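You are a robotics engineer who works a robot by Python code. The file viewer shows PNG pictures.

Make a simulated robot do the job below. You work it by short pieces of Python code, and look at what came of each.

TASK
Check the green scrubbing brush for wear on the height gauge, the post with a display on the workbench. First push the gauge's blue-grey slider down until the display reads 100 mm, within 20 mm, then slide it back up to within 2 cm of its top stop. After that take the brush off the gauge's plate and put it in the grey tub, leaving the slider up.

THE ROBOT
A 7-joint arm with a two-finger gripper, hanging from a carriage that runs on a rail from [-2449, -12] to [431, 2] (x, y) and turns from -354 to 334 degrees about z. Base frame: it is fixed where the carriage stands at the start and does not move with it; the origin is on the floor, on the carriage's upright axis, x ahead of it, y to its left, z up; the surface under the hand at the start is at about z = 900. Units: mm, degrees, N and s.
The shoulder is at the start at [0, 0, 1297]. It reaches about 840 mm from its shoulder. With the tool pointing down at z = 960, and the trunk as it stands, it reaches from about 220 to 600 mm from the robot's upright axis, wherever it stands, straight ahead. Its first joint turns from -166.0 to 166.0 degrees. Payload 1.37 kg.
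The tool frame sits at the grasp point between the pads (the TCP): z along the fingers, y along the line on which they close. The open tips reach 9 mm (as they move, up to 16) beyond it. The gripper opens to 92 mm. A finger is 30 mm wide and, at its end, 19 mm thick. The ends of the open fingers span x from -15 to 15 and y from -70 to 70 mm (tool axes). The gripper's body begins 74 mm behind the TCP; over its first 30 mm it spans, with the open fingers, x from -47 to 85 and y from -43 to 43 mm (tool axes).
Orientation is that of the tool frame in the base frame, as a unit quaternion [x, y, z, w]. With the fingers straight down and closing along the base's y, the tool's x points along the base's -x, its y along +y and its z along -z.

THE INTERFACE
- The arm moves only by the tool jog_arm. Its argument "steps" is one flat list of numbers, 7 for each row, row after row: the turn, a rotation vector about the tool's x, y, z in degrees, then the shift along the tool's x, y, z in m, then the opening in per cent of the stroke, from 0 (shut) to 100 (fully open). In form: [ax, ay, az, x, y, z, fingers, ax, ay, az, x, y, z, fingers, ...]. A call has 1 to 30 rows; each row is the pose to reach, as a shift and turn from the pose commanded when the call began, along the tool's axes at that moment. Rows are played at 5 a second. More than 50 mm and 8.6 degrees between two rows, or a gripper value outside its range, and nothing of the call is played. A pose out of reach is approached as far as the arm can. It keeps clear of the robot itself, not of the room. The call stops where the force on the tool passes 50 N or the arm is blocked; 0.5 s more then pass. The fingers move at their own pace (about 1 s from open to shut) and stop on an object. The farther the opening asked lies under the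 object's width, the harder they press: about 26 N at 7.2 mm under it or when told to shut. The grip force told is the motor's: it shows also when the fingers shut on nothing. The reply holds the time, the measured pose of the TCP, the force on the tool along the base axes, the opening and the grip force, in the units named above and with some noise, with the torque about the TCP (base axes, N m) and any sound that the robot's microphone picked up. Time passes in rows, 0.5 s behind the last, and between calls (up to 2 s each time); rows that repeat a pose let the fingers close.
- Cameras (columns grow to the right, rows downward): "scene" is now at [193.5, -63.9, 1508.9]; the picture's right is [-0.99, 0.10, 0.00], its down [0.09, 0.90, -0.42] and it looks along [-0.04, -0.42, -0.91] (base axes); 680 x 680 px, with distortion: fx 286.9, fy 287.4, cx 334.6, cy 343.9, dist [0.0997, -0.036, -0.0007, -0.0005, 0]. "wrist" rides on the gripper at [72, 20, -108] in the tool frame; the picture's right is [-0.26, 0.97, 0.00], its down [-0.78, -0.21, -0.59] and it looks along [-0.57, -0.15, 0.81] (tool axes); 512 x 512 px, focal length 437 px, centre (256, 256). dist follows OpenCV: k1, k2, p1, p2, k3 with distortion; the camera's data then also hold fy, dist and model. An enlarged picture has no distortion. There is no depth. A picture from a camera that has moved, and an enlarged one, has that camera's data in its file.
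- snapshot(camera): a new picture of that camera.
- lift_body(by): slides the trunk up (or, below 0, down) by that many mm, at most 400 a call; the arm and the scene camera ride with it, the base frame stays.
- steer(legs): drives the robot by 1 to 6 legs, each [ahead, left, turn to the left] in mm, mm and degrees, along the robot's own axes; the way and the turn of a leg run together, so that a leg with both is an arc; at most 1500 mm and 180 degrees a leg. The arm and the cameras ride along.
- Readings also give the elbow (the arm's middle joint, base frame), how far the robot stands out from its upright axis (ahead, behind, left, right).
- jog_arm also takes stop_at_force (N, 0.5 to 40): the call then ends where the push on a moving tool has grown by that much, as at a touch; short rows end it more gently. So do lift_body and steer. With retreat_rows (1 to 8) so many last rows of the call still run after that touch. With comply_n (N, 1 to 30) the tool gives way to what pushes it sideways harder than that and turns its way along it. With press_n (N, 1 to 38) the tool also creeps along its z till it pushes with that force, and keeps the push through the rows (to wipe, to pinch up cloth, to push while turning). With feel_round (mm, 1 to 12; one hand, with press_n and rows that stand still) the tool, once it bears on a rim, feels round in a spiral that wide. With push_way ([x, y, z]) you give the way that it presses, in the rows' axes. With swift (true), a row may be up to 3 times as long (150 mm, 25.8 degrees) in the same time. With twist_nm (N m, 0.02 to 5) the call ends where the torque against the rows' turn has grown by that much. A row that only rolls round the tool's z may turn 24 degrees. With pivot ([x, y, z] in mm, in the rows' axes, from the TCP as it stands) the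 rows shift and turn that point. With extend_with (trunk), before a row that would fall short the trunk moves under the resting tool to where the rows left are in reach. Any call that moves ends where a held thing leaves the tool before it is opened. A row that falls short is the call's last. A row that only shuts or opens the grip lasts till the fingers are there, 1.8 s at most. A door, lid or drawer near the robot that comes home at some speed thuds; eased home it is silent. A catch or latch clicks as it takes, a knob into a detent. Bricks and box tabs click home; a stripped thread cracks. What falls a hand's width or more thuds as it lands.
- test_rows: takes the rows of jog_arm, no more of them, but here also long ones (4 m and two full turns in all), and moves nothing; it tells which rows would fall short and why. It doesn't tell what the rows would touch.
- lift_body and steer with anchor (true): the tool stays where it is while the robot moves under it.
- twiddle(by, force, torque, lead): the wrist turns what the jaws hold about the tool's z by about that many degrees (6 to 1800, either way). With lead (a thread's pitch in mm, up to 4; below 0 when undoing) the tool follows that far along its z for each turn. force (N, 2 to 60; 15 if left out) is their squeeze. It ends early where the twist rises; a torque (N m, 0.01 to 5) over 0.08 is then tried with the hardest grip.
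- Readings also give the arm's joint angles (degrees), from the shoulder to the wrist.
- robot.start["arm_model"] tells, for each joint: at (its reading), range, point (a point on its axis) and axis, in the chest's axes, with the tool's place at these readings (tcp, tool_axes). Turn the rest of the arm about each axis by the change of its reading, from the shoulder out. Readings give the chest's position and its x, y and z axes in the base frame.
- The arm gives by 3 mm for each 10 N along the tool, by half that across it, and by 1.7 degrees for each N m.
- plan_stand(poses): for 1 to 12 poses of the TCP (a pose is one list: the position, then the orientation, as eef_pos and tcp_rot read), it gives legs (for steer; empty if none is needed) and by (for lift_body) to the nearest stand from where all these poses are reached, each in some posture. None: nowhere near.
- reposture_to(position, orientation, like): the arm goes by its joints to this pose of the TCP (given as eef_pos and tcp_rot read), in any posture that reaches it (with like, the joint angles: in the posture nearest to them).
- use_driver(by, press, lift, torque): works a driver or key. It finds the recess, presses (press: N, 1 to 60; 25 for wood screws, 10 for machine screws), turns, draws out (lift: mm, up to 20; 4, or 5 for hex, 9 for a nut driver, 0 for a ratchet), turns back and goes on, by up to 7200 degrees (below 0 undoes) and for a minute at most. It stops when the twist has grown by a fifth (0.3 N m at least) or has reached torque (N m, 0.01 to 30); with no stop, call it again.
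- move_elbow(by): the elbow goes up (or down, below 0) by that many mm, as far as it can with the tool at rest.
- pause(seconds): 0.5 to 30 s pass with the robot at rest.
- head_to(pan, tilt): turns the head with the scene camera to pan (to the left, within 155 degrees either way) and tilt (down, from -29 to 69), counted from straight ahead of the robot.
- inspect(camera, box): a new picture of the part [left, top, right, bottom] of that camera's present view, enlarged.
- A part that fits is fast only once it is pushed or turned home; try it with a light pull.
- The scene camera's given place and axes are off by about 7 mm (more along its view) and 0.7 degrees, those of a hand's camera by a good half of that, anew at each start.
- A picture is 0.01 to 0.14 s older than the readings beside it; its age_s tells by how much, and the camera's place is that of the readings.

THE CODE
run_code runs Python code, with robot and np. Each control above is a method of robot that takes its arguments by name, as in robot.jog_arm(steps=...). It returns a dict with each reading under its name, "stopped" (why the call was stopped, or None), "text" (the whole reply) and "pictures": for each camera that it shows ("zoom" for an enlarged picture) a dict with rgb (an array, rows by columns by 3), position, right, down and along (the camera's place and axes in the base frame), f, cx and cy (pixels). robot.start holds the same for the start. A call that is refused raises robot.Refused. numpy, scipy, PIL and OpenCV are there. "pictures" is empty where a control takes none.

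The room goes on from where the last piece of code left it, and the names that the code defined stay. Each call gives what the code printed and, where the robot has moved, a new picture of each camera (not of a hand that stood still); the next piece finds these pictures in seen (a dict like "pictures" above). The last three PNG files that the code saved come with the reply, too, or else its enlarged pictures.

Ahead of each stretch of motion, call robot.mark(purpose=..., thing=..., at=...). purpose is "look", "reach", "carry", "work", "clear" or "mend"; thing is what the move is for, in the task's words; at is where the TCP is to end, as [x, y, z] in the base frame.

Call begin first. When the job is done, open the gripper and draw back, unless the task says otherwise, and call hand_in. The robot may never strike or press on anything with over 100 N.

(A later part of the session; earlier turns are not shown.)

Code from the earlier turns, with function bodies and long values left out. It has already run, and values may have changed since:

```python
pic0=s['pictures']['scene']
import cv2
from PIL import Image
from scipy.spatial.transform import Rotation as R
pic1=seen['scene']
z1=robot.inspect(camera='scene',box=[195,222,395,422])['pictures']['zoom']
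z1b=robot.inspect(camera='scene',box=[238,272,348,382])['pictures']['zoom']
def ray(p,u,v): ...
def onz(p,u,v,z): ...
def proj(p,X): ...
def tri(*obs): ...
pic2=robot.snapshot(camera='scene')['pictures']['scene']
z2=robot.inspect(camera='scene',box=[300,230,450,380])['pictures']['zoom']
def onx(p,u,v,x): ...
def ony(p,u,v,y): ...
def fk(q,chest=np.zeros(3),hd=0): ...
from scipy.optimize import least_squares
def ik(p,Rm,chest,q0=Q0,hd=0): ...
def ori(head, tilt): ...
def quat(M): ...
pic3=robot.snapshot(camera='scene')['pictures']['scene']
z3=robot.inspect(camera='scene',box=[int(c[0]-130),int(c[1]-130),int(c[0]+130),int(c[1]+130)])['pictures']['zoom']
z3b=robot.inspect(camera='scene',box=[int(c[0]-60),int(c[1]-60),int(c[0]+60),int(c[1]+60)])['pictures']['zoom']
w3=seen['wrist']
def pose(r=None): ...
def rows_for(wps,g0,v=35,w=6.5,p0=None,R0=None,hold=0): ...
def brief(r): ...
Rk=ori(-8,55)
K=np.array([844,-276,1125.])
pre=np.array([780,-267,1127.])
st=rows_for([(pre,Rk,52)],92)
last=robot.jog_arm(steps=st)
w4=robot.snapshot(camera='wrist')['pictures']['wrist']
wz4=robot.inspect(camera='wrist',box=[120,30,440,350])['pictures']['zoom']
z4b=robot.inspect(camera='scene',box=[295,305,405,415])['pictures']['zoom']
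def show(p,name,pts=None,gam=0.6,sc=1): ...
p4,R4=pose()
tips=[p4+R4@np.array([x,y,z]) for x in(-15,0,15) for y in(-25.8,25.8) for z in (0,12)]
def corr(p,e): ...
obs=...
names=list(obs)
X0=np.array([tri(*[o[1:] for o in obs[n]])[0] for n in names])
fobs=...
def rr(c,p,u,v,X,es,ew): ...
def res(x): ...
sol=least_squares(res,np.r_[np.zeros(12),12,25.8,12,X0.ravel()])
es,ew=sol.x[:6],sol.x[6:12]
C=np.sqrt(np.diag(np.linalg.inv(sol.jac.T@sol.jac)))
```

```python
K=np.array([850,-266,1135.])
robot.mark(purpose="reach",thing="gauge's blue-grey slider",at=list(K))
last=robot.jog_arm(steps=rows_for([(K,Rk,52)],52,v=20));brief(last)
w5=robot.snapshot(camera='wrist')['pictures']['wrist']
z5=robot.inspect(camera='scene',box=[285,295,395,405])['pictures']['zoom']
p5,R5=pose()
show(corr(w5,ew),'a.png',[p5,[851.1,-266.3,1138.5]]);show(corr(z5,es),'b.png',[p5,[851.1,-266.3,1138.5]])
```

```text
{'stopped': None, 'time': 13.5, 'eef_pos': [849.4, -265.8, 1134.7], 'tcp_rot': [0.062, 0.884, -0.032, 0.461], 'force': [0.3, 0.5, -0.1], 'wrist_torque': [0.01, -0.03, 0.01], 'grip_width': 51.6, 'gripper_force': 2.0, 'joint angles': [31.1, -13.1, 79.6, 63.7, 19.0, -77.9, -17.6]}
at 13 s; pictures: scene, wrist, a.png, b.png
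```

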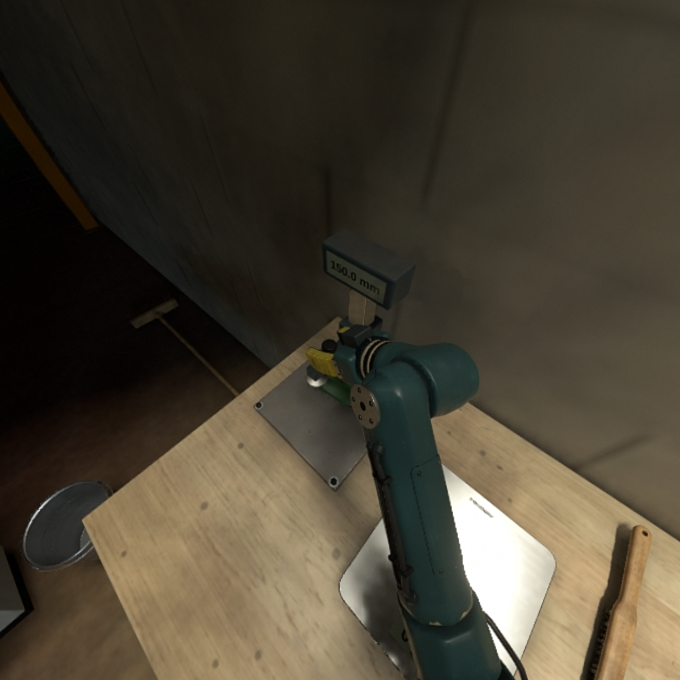

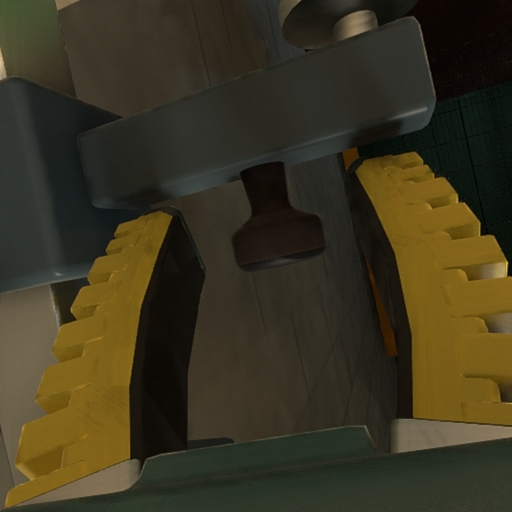

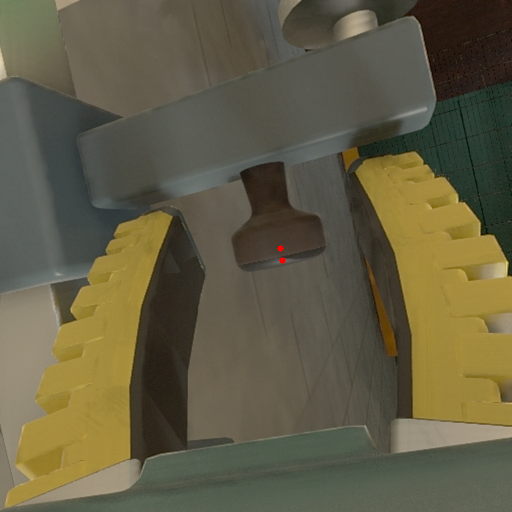

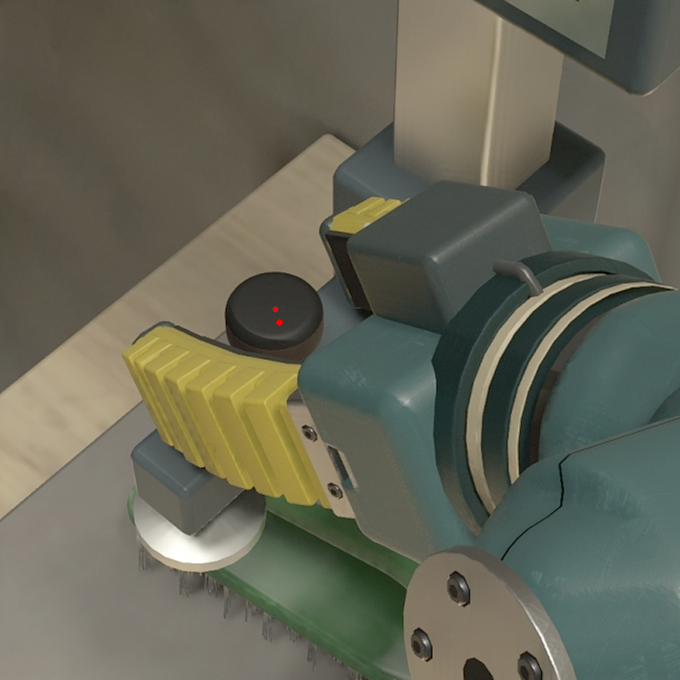

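```python
last=robot.jog_arm(steps=[0,0,0,0,0,0,0]);brief(last);print(last['text'])
z=robot.inspect(camera='scene',box=[260,230,480,450])['pictures']['zoom']
```

```text
{'stopped': None, 'time': 14.2, 'eef_pos': [851.1, -266.0, 1134.1], 'tcp_rot': [0.063, 0.885, -0.029, 0.461], 'force': [0.5, 3.1, 1.9], 'wrist_torque': [-0.03, -0.06, 0.08], 'grip_width': 18.7, 'gripper_force': 27.2, 'joint angles': [31.0, -13.1, 79.7, 63.6, 19.2, -78.2, -17.4]}
time: 14.2
eef_pos: [851.1, -266.0, 1134.1]
tcp_rot: [0.063, 0.885, -0.029, 0.461]
force: [0.5, 3.1, 1.9]
mean force: [-0.08, 1.61, 0.72]
wrist_torque: [-0.03, -0.06, 0.08]
grip_width: 18.7
gripper_force: 27.2
joint angles: [31.0, -13.1, 79.7, 63.6, 19.2, -78.2, -17.4]
elbow: [478.0, -62.5, 1116.0]
joints allow a turn about the tool's z of: [190.0, -150.0]
trunk travel left (down, up): [-336.0, 324.0]
robot x, y, heading: [374.4, 2.3, 0.2]
stands out: [502.0, 110.0, 94.0, 307.0]
chest position: [372.1, 2.3, 1297.8]
chest axes: [[1.0, 0.0047, 0.0001], [-0.0047, 1.0, 0.0003], [-0.0001, -0.0003, 1.0]]
head pan, tilt: [-47.1, 52.0]
at 14 s; pictures: scene, wrist, 030_zoom.png
```

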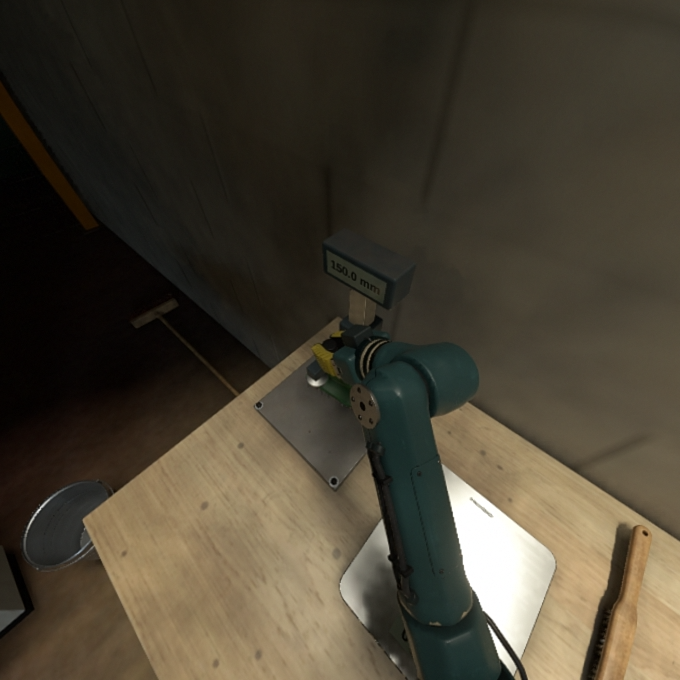

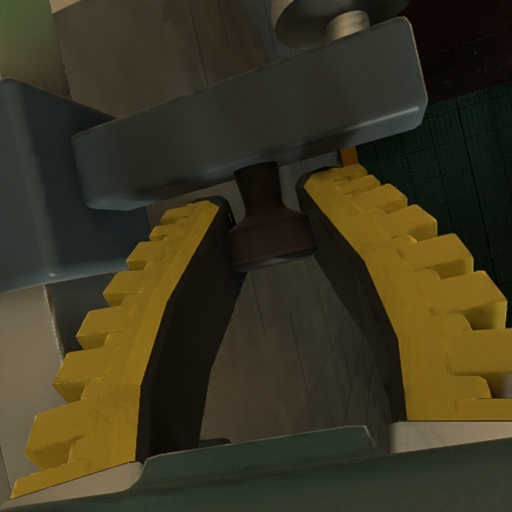

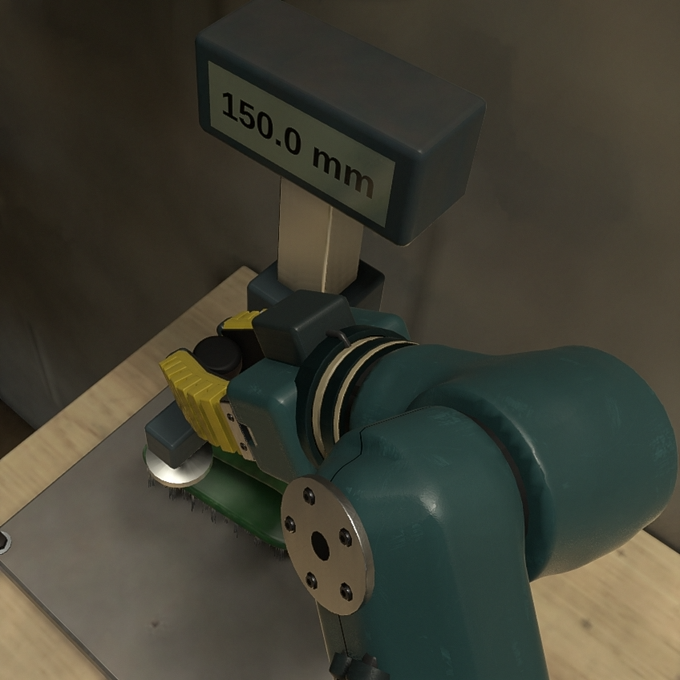

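```python
robot.mark(purpose="work",thing="gauge's blue-grey slider",at=list(K-[0,0,51]))
st=rows_for([(K-[0,0,51],Rk,0)],0,v=8,p0=K,R0=Rk)
last=robot.jog_arm(steps=st,stop_at_force=25);print(last['text'])
w6=robot.snapshot(camera='wrist')['pictures']['wrist']
z=robot.inspect(camera='scene',box=[260,230,480,450])['pictures']['zoom']
```

```text
time: 16.8
eef_pos: [849.6, -266.3, 1083.1]
tcp_rot: [0.062, 0.884, -0.03, 0.462]
force: [-0.6, 3.0, 3.3]
wrist_torque: [0.01, -0.11, 0.01]
grip_width: 18.4
gripper_force: 27.4
joint angles: [31.1, -17.1, 75.6, 64.9, 19.8, -71.5, -19.9]
elbow: [460.8, -50.6, 1100.0]
joints allow a turn about the tool's z of: [190.0, -150.0]
trunk travel left (down, up): [-336.0, 324.0]
robot x, y, heading: [374.4, 2.3, 0.2]
stands out: [502.0, 122.0, 100.0, 307.0]
chest position: [372.0, 2.4, 1297.8]
chest axes: [[1.0, 0.0045, 0.0], [-0.0045, 1.0, 0.0005], [0.0, -0.0005, 1.0]]
head pan, tilt: [-47.1, 52.0]
at 17 s; pictures: scene, wrist, 034_zoom.png
```

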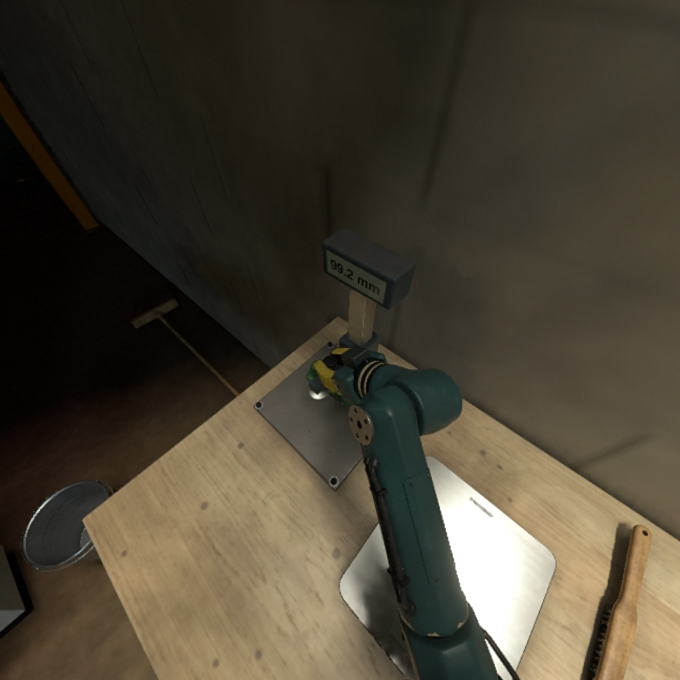

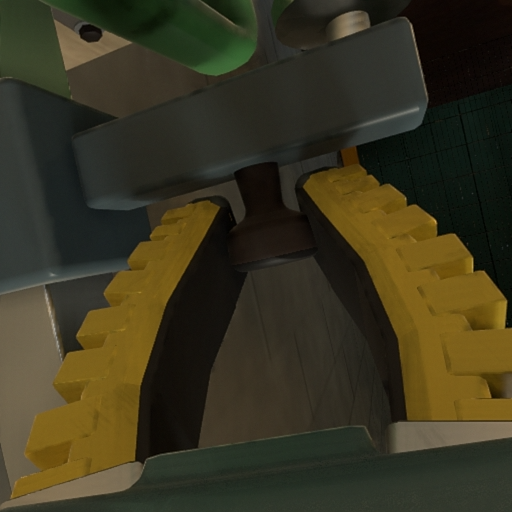

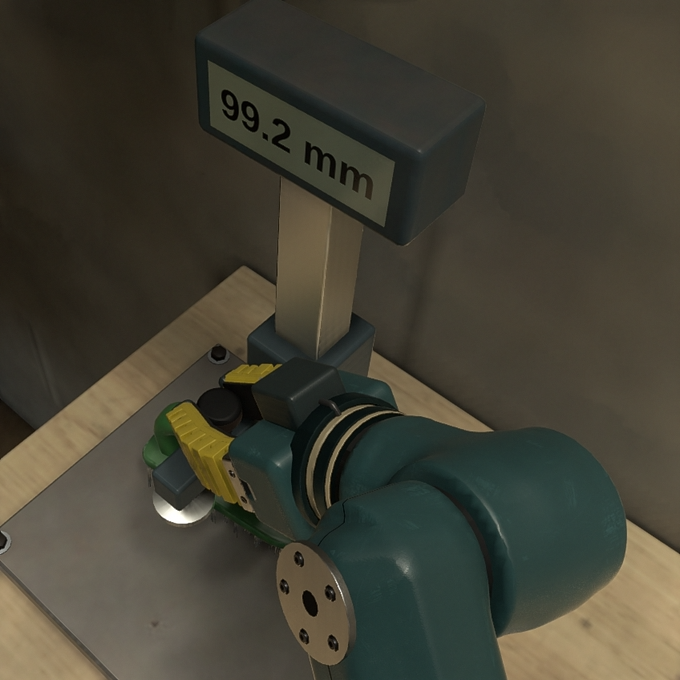

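```python
ups=[3,12,22,32,41,45,47.5,49.5,51,52.5,54,55.5,57,59]+[59+3*i for i in range(1,17)]
st=[]
for u in ups: st+=[0,0,0]+list(Rk.T@np.array([0,0,u])/1000)+[0]
print(robot.test_rows(steps=st)['text'])
robot.mark(purpose="work",thing="gauge's blue-grey slider",at=list(K))
last=robot.jog_arm(steps=st,stop_at_force=14);print(last['text'])
z=robot.inspect(camera='scene',box=[260,230,480,450])['pictures']['zoom']
```

```text
every row is in reach
time: 23.6
eef_pos: [850.8, -265.4, 1173.8]
tcp_rot: [0.064, 0.886, -0.03, 0.459]
force: [1.0, 2.6, -9.9]
wrist_torque: [0.02, 0.08, -0.02]
grip_width: 16.7
gripper_force: 28.2
joint angles: [30.9, -7.9, 81.3, 62.5, 18.6, -83.7, -15.4]
elbow: [490.9, -68.7, 1136.1]
joints allow a turn about the tool's z of: [190.0, -160.0]
trunk travel left (down, up): [-336.0, 324.0]
robot x, y, heading: [374.4, 2.3, 0.2]
stands out: [502.0, 96.0, 94.0, 306.0]
chest position: [371.7, 2.4, 1297.9]
chest axes: [[1.0, 0.0045, -0.0003], [-0.0045, 1.0, 0.0005], [0.0003, -0.0005, 1.0]]
head pan, tilt: [-47.1, 52.0]
stopped in row 28: the force on the tool changed by as much as was asked; the commanded pose now lies on the row's line, as far along as the tool got
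at 24 s; pictures: scene, wrist, 038_zoom.png
```

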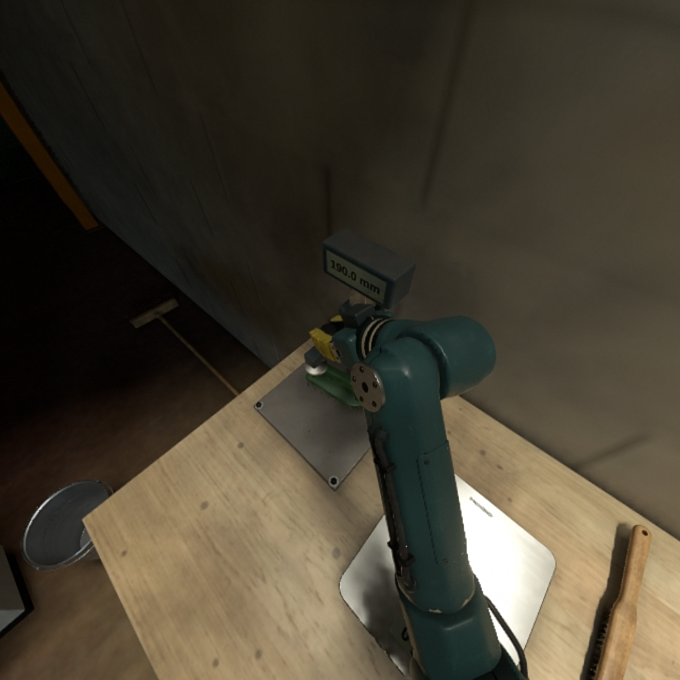

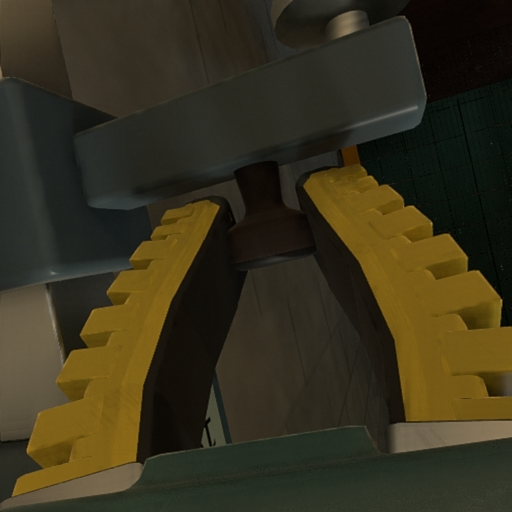

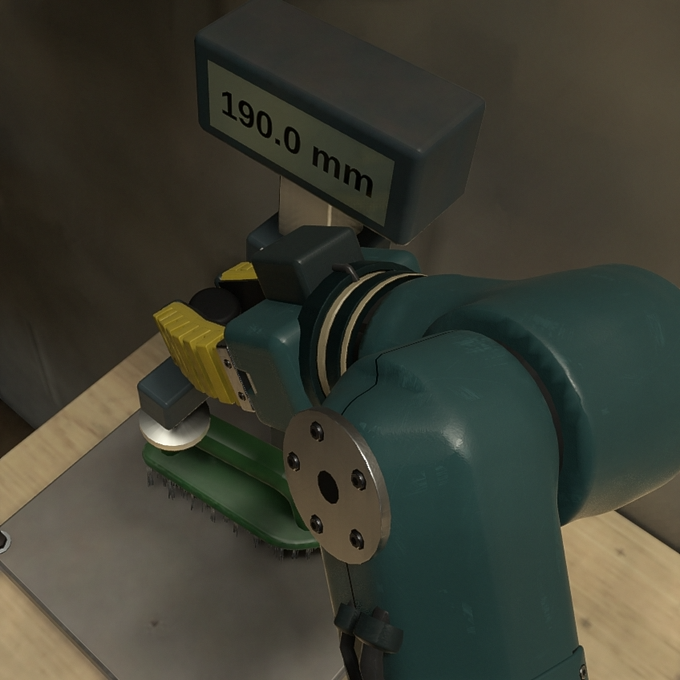

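```python
A=corr(z1b,es);B=corr(z3b,es);W6=corr(w6,ew);W4=corr(w4,ew);W3=corr(w3,ew)
sil=[(B,327,340,1),(B,385,369,1),(B,440,398,1),(B,300,400,-1),(B,360,432,-1),(B,420,463,-1),(A,290,380,1),(A,390,451,1),(A,270,430,-1),(A,355,489,-1),(W6,60,8,0),(W6,180,64,0),(W6,205,2,0)]
def f(x):
    y0,z0,hd,rad=x;c=np.array([845,y0,z0]);a=np.array([np.cos(np.radians(hd)),np.sin(np.radians(hd)),0]);o=[]
    for p,u,v,s_ in sil:
        oo,d=ray(p,u,v);n=np.cross(a,d);n/=np.linalg.norm(n);o.append(abs((c-oo)@n)-rad)
    return o
so=least_squares(f,[-292,1003,15,10]);print(so.x,so.fun)
for n,a,b in [('foot',(420,560),(476,512)),('tip',(459,592),(531,545)),('bend',(395,478),(455,445)),('postfootback',(503,516),(513,403)),('posttop',(413,191),(498,126)),('bristle',(372,630),(421,586))]: print(n,tri((A,*a),(B,*b)))
print('outline',[onz(B,u,v,952).round(0) for u,v in [(172,385),(260,462),(420,556),(470,560),(531,548),(537,520),(500,450)]])
print('outlineA',[onz(A,u,v,952).round(0) for u,v in [(212,455),(225,437),(370,590),(459,592),(462,545),(440,508)]])
hd=so.x[2];a=np.array([np.cos(np.radians(hd)),np.sin(np.radians(hd)),0]);hc=np.array([845,so.x[0],so.x[1]])
pts=[hc+a*t for t in range(-50,61,10)]
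show(A,'a.png',pts);show(B,'b.png',pts);show(W6,'c.png',pts)
```

```text
[-295.99   996.352   11.156   12.335] [ 0.117  0.461  0.276  0.542  0.497  0.123  0.025 -0.563  0.121 -0.82
 -0.343  0.018 -0.455]
foot (array([ 802.5, -304.2,  955.8]), [0.9, 0.9])
tip (array([ 779.2, -310.5,  950.2]), [1.1, 1.1])
bend (array([ 812.4, -300.9, 1001.5]), [1.5, 1.5])
postfootback (array([ 834.4, -368.9,  922.5]), [0.4, 0.4])
posttop (array([ 834.7, -337.9, 1130.5]), [0.9, 0.9])
bristle (array([ 807.9, -278.4,  920.2]), [0.1, 0.1])
outline [array([ 934., -264.,  952.]), array([ 882., -263.,  952.]), array([ 807., -276.,  952.]), array([ 792., -288.,  952.]), array([ 778., -307.,  952.]), array([ 784., -318.,  952.]), array([ 814., -333.,  952.])]
outlineA [array([ 930., -260.,  952.]), array([ 938., -271.,  952.]), array([ 803., -278.,  952.]), array([ 778., -311.,  952.]), array([ 803., -328.,  952.]), array([ 831., -333.,  952.])]
at 24 s; pictures: a.png, b.png, c.png
```

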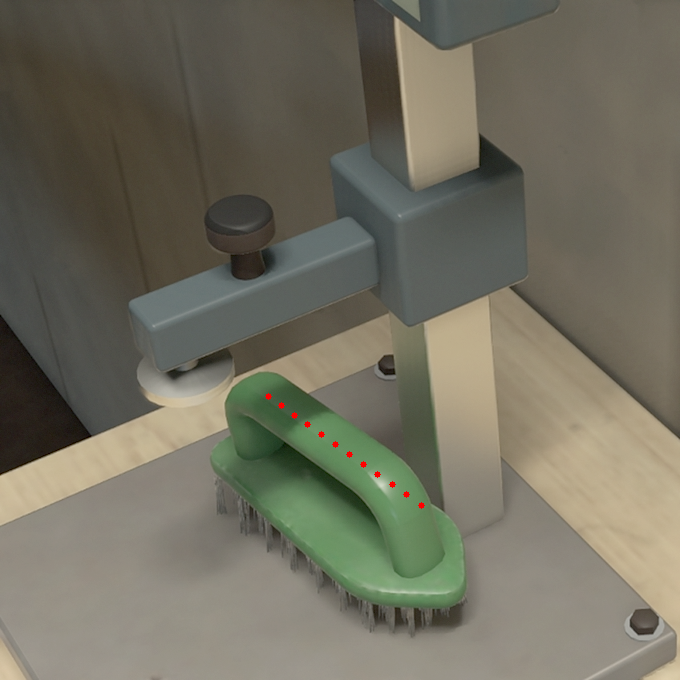

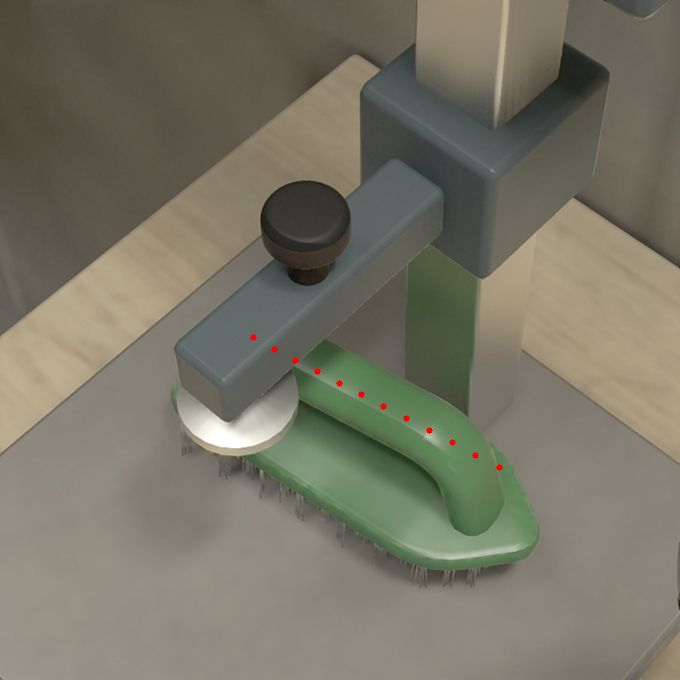

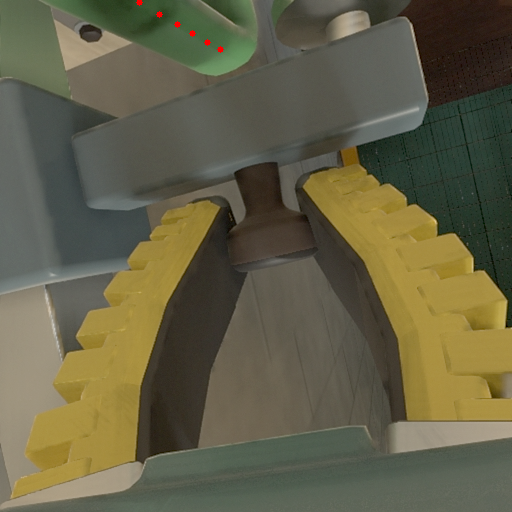

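```python
def tool_pt(p,pp,RR,u,v,xt=15):
    o,d=ray(corr(p,ew),u,v);o=RR.T@(o-pp);d=RR.T@d
    return (o+d*(xt-o[0])/d[0]).round(1)
o52=np.array([tool_pt(w5,p5,R5,*uv) for uv in [(120,225),(110,243),(92,261),(77,289),(56,327),(41,372),(18,430)]])
print(o52,[tool_pt(w5,p5,R5,*uv) for uv in [(178,209),(165,245),(148,300),(134,380),(130,455)]])
print([tool_pt(w5,p5,R5,*uv) for uv in [(416,153),(446,179),(470,203),(498,236)]],[tool_pt(w5,p5,R5,*uv) for uv in [(349,168),(390,240),(410,330)]])
p6=np.array([849.6,-266.3,1083.1]);R6=R.from_quat([0.062,0.884,-0.03,0.462]).as_matrix()
o18=np.array([tool_pt(w6,p6,R6,*uv) for uv in [(166,210),(153,227),(133,245),(110,275),(80,315),(61,358),(32,420)]]);print(o18)
def clear(G,Rg,op):
    ol=o18+(o52-o18)*(op-18.4)/(51.6-18.4);m=1e9
    for t in np.linspace(0,len(ol)-1.001,40):
        i=int(t);q=ol[i]+(ol[i+1]-ol[i])*(t-i)
        for x in np.linspace(-15,15,5):
            P=G+Rg@np.array([x,q[1],q[2]]);dx=834-P[0];dy=P[1]+337.5
            m=min(m,np.hypot(max(dx,0),max(dy,0)) if max(dx,dy)>0 else max(dx,dy))
    return round(m,1)
for gx in (812,818,824,830):
    G=hc+a*(gx-845)/a[0]
    print(gx,[(tl,h,op,clear(G,ori(h,tl),op)) for tl in (35,45) for h in (5,11) for op in (36,42)])
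```

```text
[[ 15.  -47.9   9.7]
 [ 15.  -48.4  -0.2]
 [ 15.  -51.7  -8. ]
 [ 15.  -51.9 -20.2]
 [ 15.  -52.4 -34. ]
 [ 15.  -50.2 -47.7]
 [ 15.  -48.8 -61.4]] [array([ 15. , -28.5,  11. ]), array([ 15. , -29.3,  -8.5]), array([ 15. , -29.4, -31.1]), array([ 15. , -27.1, -54.5]), array([ 15. , -24. , -69.8])]
[array([15. , 43.8,  9.8]), array([15. , 46. , -7.9]), array([ 15. ,  47. , -20.6]), array([ 15. ,  47.3, -34.2])] [array([15. , 24.9, 10.6]), array([ 15. ,  27.4, -27.9]), array([ 15. ,  24.4, -54.4])]
[[ 15.  -29.2   6.1]
 [ 15.  -31.6  -2.5]
 [ 15.  -36.  -10. ]
 [ 15.  -39.4 -22.2]
 [ 15.  -42.9 -36. ]
 [ 15.  -42.5 -48.9]
 [ 15.  -42.5 -63.3]]
812 [(35, 5, 36, np.float64(1.8)), (35, 5, 42, np.float64(1.1)), (35, 11, 36, np.float64(-0.5)), (35, 11, 42, np.float64(-3.0)), (45, 5, 36, np.float64(2.4)), (45, 5, 42, np.float64(1.6)), (45, 11, 36, np.float64(-0.5)), (45, 11, 42, np.float64(-2.5))]
818 [(35, 5, 36, np.float64(-1.9)), (35, 5, 42, np.float64(-4.6)), (35, 11, 36, np.float64(-2.2)), (35, 11, 42, np.float64(-4.1)), (45, 5, 36, np.float64(-1.7)), (45, 5, 42, np.float64(-4.4)), (45, 11, 36, np.float64(-1.5)), (45, 11, 42, np.float64(-3.8))]
824 [(35, 5, 36, np.float64(-3.5)), (35, 5, 42, np.float64(-5.2)), (35, 11, 36, np.float64(-4.8)), (35, 11, 42, np.float64(-6.8)), (45, 5, 36, np.float64(-2.5)), (45, 5, 42, np.float64(-4.8)), (45, 11, 36, np.float64(-3.8)), (45, 11, 42, np.float64(-5.6))]
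830 [(35, 5, 36, np.float64(-5.3)), (35, 5, 42, np.float64(-7.5)), (35, 11, 36, np.float64(-5.9)), (35, 11, 42, np.float64(-7.8)), (45, 5, 36, np.float64(-4.6)), (45, 5, 42, np.float64(-6.2)), (45, 11, 36, np.float64(-5.2)), (45, 11, 42, np.float64(-7.3))]
at 24 s; pictures: none, as the robot has not moved
```

```python
Rg=ori(10,38);G=np.array([805,-303.5,988.])
print(clear(G,Rg,44))
preG=G-50*Rg[:,2]
p0,_=pose();p0=p0+[-0.5,0,2]
st=[0,0,0,0,0,0,50]+rows_for([([790,-260,1172],ori(-7,54),46),([762,-290,1095],ori(4,44),46),(preG,Rg,46)],46,v=28,p0=p0,R0=Rk)
t=robot.test_rows(steps=st)['text'];print(t,len(st)//7)
print(ik(G,Rg,np.array([372,2,1298.])))
if 'every row is in reach' in t:
    robot.mark(purpose="clear",thing="gauge's blue-grey slider",at=list(p0))
    last=robot.jog_arm(steps=st[:7]);brief(last)
    st=rows_for([([790,-260,1172],ori(-7,54),46),([762,-290,1095],ori(4,44),46),(preG,Rg,46)],46,v=28)
    robot.mark(purpose="reach",thing="green scrubbing brush",at=list(G))
    last=robot.jog_arm(steps=st);brief(last)
    w7=robot.snapshot(camera='wrist')['pictures']['wrist']
    z7=robot.inspect(camera='scene',box=[260,230,480,450])['pictures']['zoom']
    show(corr(w7,ew),'a.png',pts+[G,[834.5,-338,990],[834.5,-338,960]]);show(z7,'b.png',gam=.8)
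```

```text
4.4
every row is in reach 11
(array([ 41. ,  -4.9,  75.3,  39.7,  28.7, -84.7, -47.1]), 0.0)
{'stopped': None, 'time': 24.5, 'eef_pos': [849.6, -266.5, 1174.2], 'tcp_rot': [0.064, 0.886, -0.03, 0.459], 'force': [0.0, -0.5, -0.2], 'wrist_torque': [-0.03, 0.0, -0.03], 'grip_width': 47.2, 'gripper_force': 2.4, 'joint angles': [31.1, -7.9, 81.3, 62.5, 18.7, -83.7, -15.5]}
{'stopped': None, 'time': 27.0, 'eef_pos': [773.8, -310.8, 1028.0], 'tcp_rot': [-0.086, 0.942, 0.029, 0.322], 'force': [-0.1, 0.1, -0.2], 'wrist_torque': [0.0, -0.01, -0.04], 'grip_width': 47.2, 'gripper_force': 2.5, 'joint angles': [44.8, -4.9, 70.9, 54.9, 30.2, -95.8, -44.8]}
at 27 s; pictures: scene, wrist, a.png, b.png
```

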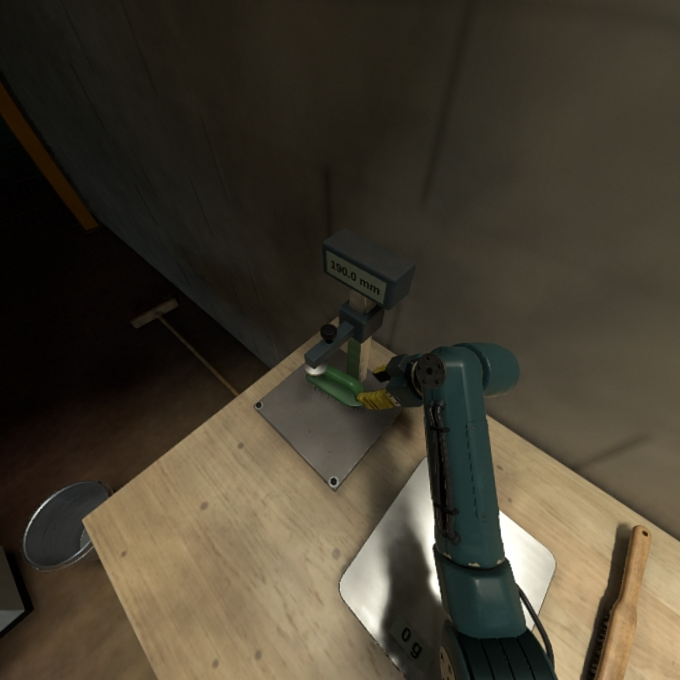

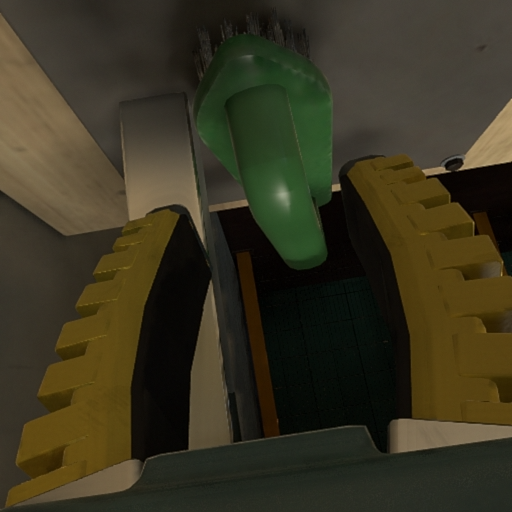

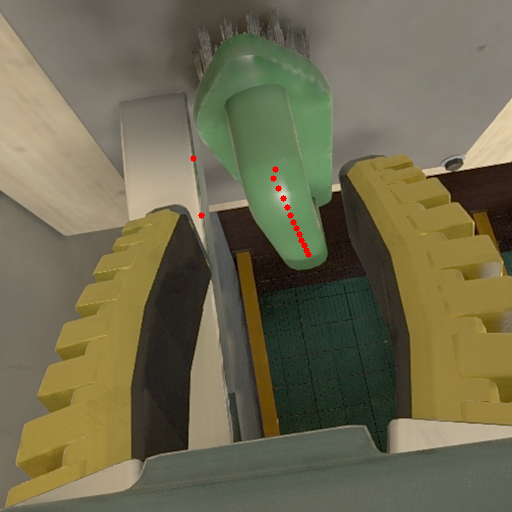

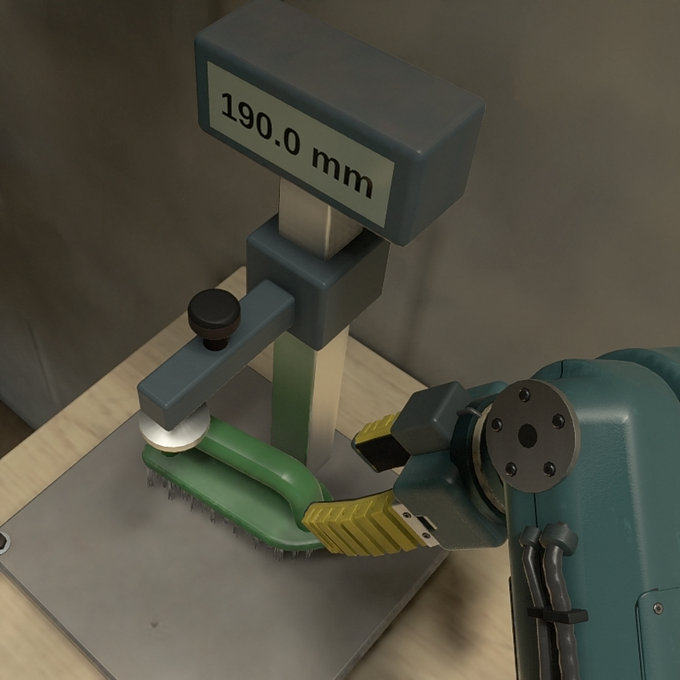

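```python
G=np.array([806,-303.5,988.])
robot.mark(purpose="reach",thing="green scrubbing brush",at=list(G))
last=robot.jog_arm(steps=rows_for([(G,Rg,42)],46,v=15),stop_at_force=8);brief(last)
if not last['stopped']:
    last=robot.jog_arm(steps=[0,0,0,0,0,0,0]);print(last['text'])
z8=robot.inspect(camera='scene',box=[290,320,410,440])['pictures']['zoom']
```

```text
{'stopped': None, 'time': 29.6, 'eef_pos': [808.9, -303.1, 987.4], 'tcp_rot': [-0.08, 0.941, 0.026, 0.327], 'force': [0.6, -0.4, 1.2], 'wrist_torque': [0.04, 0.02, -0.01], 'grip_width': 42.9, 'gripper_force': 2.4, 'joint angles': [41.0, -2.2, 65.1, 51.4, 28.4, -87.7, -44.7]}
time: 30.3
eef_pos: [807.5, -303.8, 990.6]
tcp_rot: [-0.08, 0.941, 0.025, 0.328]
force: [-0.7, 0.0, 3.1]
mean force: [-0.69, 0.25, 1.09]
wrist_torque: [-0.01, -0.03, 0.0]
grip_width: 15.8
gripper_force: 28.1
joint angles: [41.0, -2.3, 65.2, 51.5, 28.4, -87.8, -44.7]
elbow: [484.8, -95.5, 1101.7]
joints allow a turn about the tool's z of: [220.0, -130.0]
trunk travel left (down, up): [-336.0, 324.0]
robot x, y, heading: [374.4, 2.3, 0.2]
stands out: [460.0, 94.0, 94.0, 379.0]
chest position: [372.0, 1.9, 1297.9]
chest axes: [[1.0, 0.0045, 0.0], [-0.0045, 1.0, -0.0001], [0.0, 0.0001, 1.0]]
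head pan, tilt: [-47.1, 52.0]
at 30 s; pictures: scene, wrist, 048_zoom.png
```

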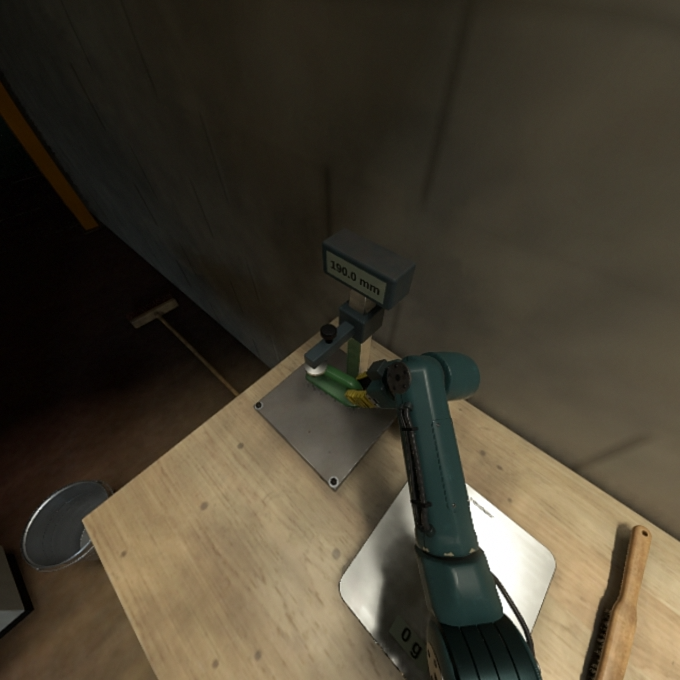

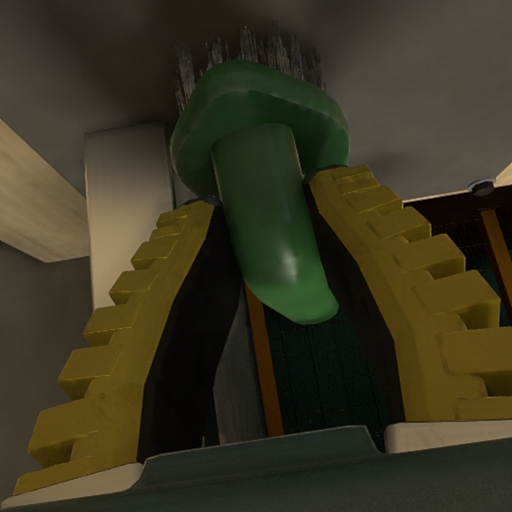

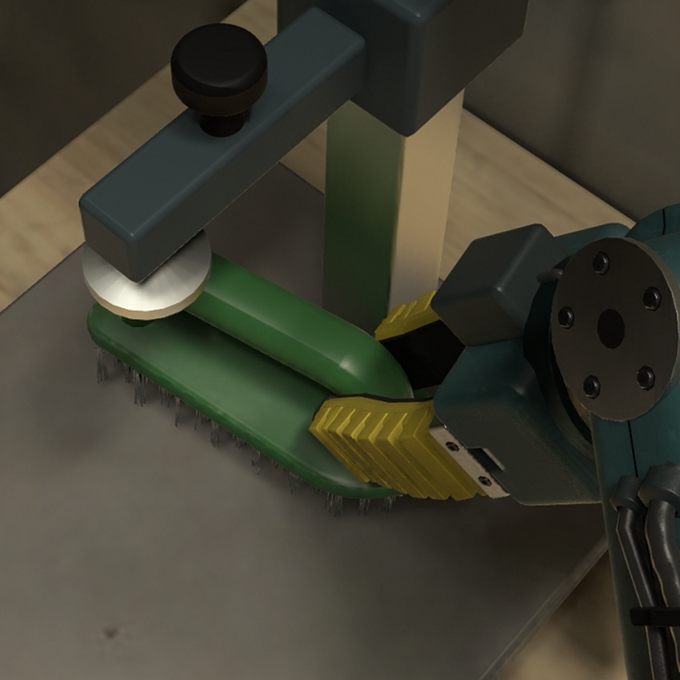

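```python
w8=seen['wrist']
P0=corr(pic0,es);P2=corr(pic2,es);Z2=corr(z2,es)
print('nozzle',tri((P0,648,245),(Z2,96,394)),'bottle base',onz(P0,585,312,903),onz(Z2,135,635,903))
print('shelf post',ony(Z2,412,50,-470),ony(P2,400,180,-470),ony(P2,415,50,-470))
print('can',onz(P0,590,402,903),onz(P0,612,450,903),onx(P0,679,370,-335))
for x in (540,580,620,660):
  for z in (1020,1050):
    print(x,z,ik(np.array([x,-275,z]),ori(5,38),np.array([372,2,1298.])), ik(np.array([x,-275,975]),ori(5,38),np.array([372,2,1548.])))
```

```text
nozzle (array([-358.9, -378.3, 1113.1]), [0.0, 0.0]) bottle base [-411.287 -369.316  903.   ] [-378.723 -371.844  903.   ]
shelf post [-1065.7  -470.   1029.8] [-1083.4  -470.   1253.9] [-1067.5  -470.   1585.2]
can [-325.186 -165.964  903.   ] [-321.206  -74.899  903.   ] [-335.  -173.4 1069. ]
540 1020 (array([  74.6,  -55. ,   94.6,   81. ,   39.5, -107.8,  -62.8]), 0.0) (array([ 74.6, -32. ,  61.4,  45.5,  39.6, -71.8, -91.4]), 0.0)
540 1050 (array([  74.8,  -52.1,   95. ,   83.7,   41. , -112.5,  -58.8]), 0.0) (array([ 74.6, -32. ,  61.4,  45.5,  39.6, -71.8, -91.4]), 0.0)
580 1020 (array([  66.8,  -52.6,   94.4,   78.5,   37. , -103.4,  -57.5]), 0.0) (array([ 67.1, -30. ,  60.4,  44.7,  39.4, -67.4, -85.3]), 0.0)
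580 1050 (array([  66.9,  -49.9,   95. ,   81. ,   38. , -108.1,  -53.9]), 0.0) (array([ 67.1, -30. ,  60.4,  44.7,  39.4, -67.4, -85.3]), 0.0)
620 1020 (array([ 59.7, -49. ,  94.5,  74.1,  34.3, -99.3, -52.7]), 0.0) (array([ 60.2, -26.6,  58.7,  43.1,  38.7, -63.2, -79.5]), 0.0)
620 1050 (array([  59.8,  -46.2,   95. ,   76.6,   35. , -104. ,  -49.5]), 0.0) (array([ 60.2, -26.6,  58.7,  43.1,  38.7, -63.2, -79.5]), 0.0)
660 1020 (array([ 53.3, -43.8,  94.4,  68.3,  31.8, -95.6, -48.5]), 0.0) (array([ 53.9, -21.8,  56.1,  40.9,  37.7, -59.5, -74.1]), 0.0)
660 1050 (array([  53.4,  -41.2,   95. ,   70.6,   32.2, -100.2,  -45.6]), 0.0) (array([ 53.9, -21.8,  56.1,  40.9,  37.7, -59.5, -74.1]), 0.0)
at 30 s; pictures: none, as the robot has not moved
```

```python
Rc=ori(4,38)
st=rows_for([([797,-290,1012],ori(10,38),0),([730,-268,1035],ori(7,38),0),([600,-275,1060],Rc,0)],0,v=28)
t=robot.test_rows(steps=st)['text'];print(t,len(st)//7)
if 'every row is in reach' in t:
    robot.mark(purpose="carry",thing="green scrubbing brush",at=[-850,-290,980])
    last=robot.jog_arm(steps=st);print(last['text'])
    z9=robot.inspect(camera='scene',box=[240,225,520,505])['pictures']['zoom']
```

```text
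every row is in reach 11
time: 32.9
eef_pos: [599.8, -275.5, 1059.0]
tcp_rot: [-0.035, 0.946, 0.013, 0.323]
force: [-0.4, -0.1, -1.0]
wrist_torque: [-0.03, 0.1, 0.02]
grip_width: 15.6
gripper_force: 28.2
joint angles: [63.5, -39.8, 84.5, 88.0, 37.3, -111.4, -46.8]
elbow: [387.1, -29.5, 1092.4]
joints allow a turn about the tool's z of: [220.0, -120.0]
trunk travel left (down, up): [-336.0, 324.0]
robot x, y, heading: [374.4, 2.3, 0.2]
stands out: [339.0, 119.0, 173.0, 336.0]
chest position: [372.0, 2.0, 1297.8]
chest axes: [[1.0, 0.0045, -0.0001], [-0.0045, 1.0, 0.0001], [0.0001, -0.0001, 1.0]]
head pan, tilt: [-47.1, 52.0]
at 33 s; pictures: scene, wrist, 052_zoom.png
```

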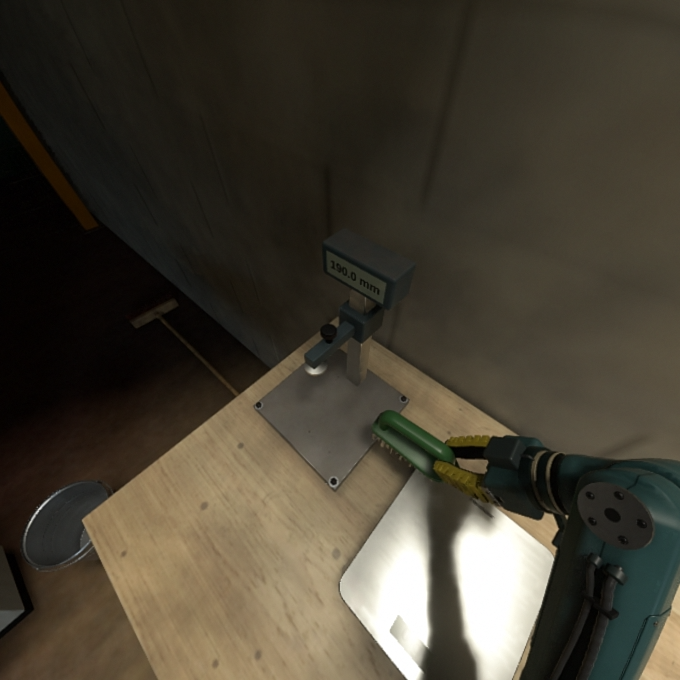

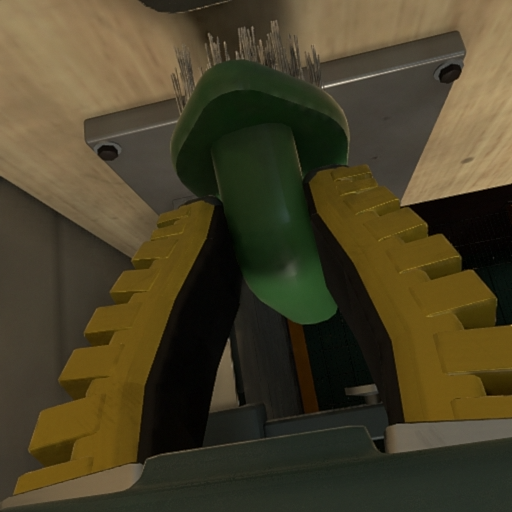

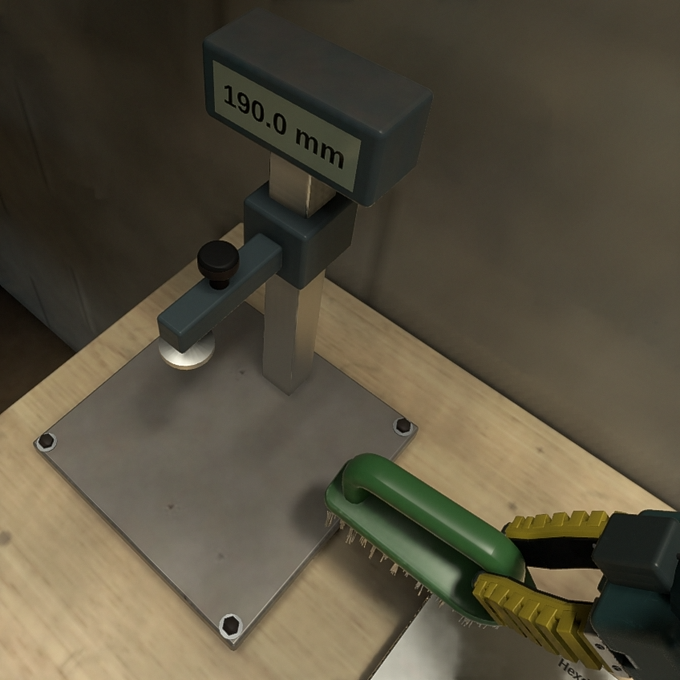

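```python
robot.mark(purpose="carry",thing="green scrubbing brush",at=[-850,-290,980])
last=robot.lift_body(by=260);brief(last)
if not last['stopped']:
    robot.head_to(pan=-112,tilt=62)
    last=robot.steer(legs=[[-500,0,0]]);print(last['text'])
pic10=robot.snapshot(camera='scene')['pictures']['scene']
```

```text
{'stopped': None, 'time': 36.6, 'eef_pos': [599.9, -275.7, 1318.4], 'tcp_rot': [-0.035, 0.946, 0.013, 0.322], 'force': [-0.2, 0.5, -0.8], 'wrist_torque': [-0.03, 0.05, -0.03], 'grip_width': 15.6, 'gripper_force': 28.1, 'joint angles': [63.3, -40.8, 86.0, 87.1, 37.1, -111.0, -46.9]}
time: 41.3
eef_pos: [104.4, -279.3, 1318.8]
tcp_rot: [-0.03, 0.946, 0.011, 0.323]
force: [0.0, -0.2, -1.0]
wrist_torque: [0.01, 0.12, 0.01]
grip_width: 15.6
gripper_force: 28.1
joint angles: [63.4, -40.7, 86.0, 87.0, 37.2, -111.1, -46.9]
elbow: [-104.5, -32.0, 1352.7]
trunk travel left (down, up): [-594.0, 66.0]
robot x, y, heading: [-120.2, -0.1, -0.6]
stands out: [302.0, 120.0, 174.0, 336.0]
chest position: [-121.1, 0.3, 1554.8]
chest axes: [[1.0, -0.0059, 0.0], [0.0059, 1.0, 0.0], [0.0, 0.0, 1.0]]
head pan, tilt: [-111.9, 61.9]
at 41 s; pictures: scene, wrist
```

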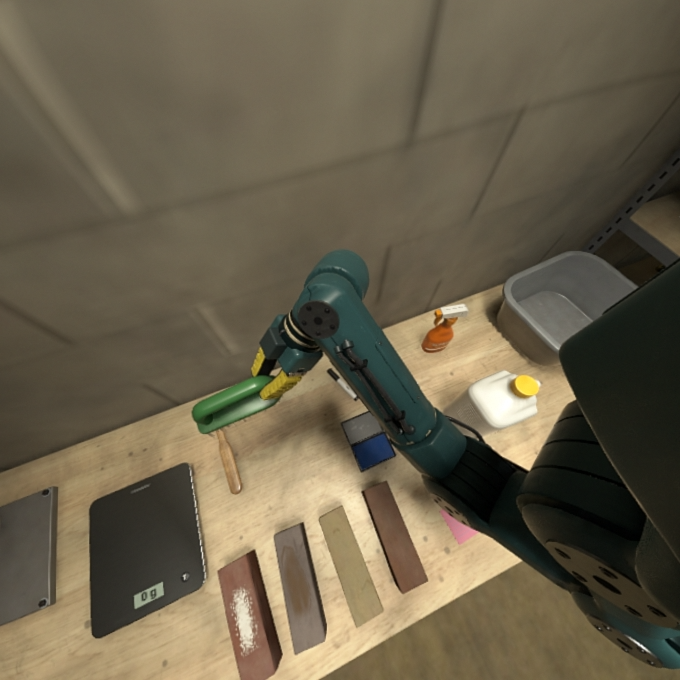

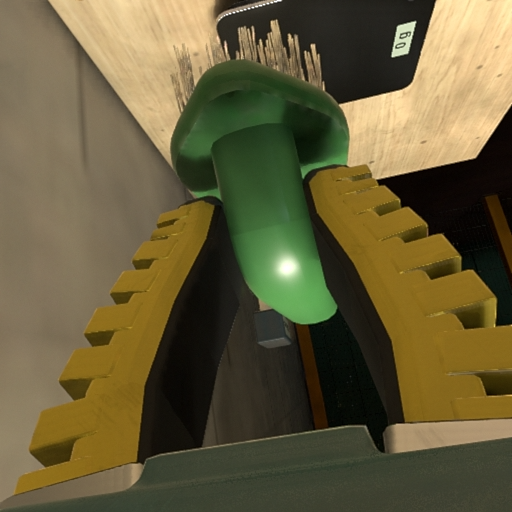

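```python
z10=robot.inspect(camera='scene',box=[470,165,680,375])['pictures']['zoom']
z10b=robot.inspect(camera='scene',box=[410,295,560,445])['pictures']['zoom']
P10=corr(pic10,es)
print(P10['position'])
for x in (-380,-430,-480,-520): print('cap',onx(P10,527,385,x))
print('can front shoulder',onx(P10,470,392,-325),onx(P10,492,427,-325))
for zz in (1000,1030,1060): print(zz,[onz(P10,u,v,zz).round(0) for u,v in [(504,288),(582,251),(555,348),(636,287)]],[onz(Z2,u,v,zz).round(0) for u,v in [(260,235),(420,86)]])
```

```text
[  55.588  -68.928 1778.451]
cap [-380.  -118.2 1197. ]
cap [-430.  -123.9 1130.3]
cap [-480.  -129.5 1063.5]
cap [-520.  -134.1 1010.1]
can front shoulder [-325.  -161.5 1093.6] [-325.   -75.  1086.2]
1000 [array([-681., -433., 1000.]), array([-1008.,  -460.,  1000.]), array([-673., -197., 1000.]), array([-1042.,  -275.,  1000.])] [array([-732., -462., 1000.]), array([-1058.,  -455.,  1000.])]
1030 [array([-653., -419., 1030.]), array([-967., -445., 1030.]), array([-645., -192., 1030.]), array([-1000.,  -268.,  1030.])] [array([-685., -440., 1030.]), array([-993., -433., 1030.])]
1060 [array([-625., -405., 1060.]), array([-926., -430., 1060.]), array([-617., -187., 1060.]), array([-958., -260., 1060.])] [array([-638., -417., 1060.]), array([-928., -410., 1060.])]
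at 41 s; pictures: 059_zoom.png, 060_zoom.png
```

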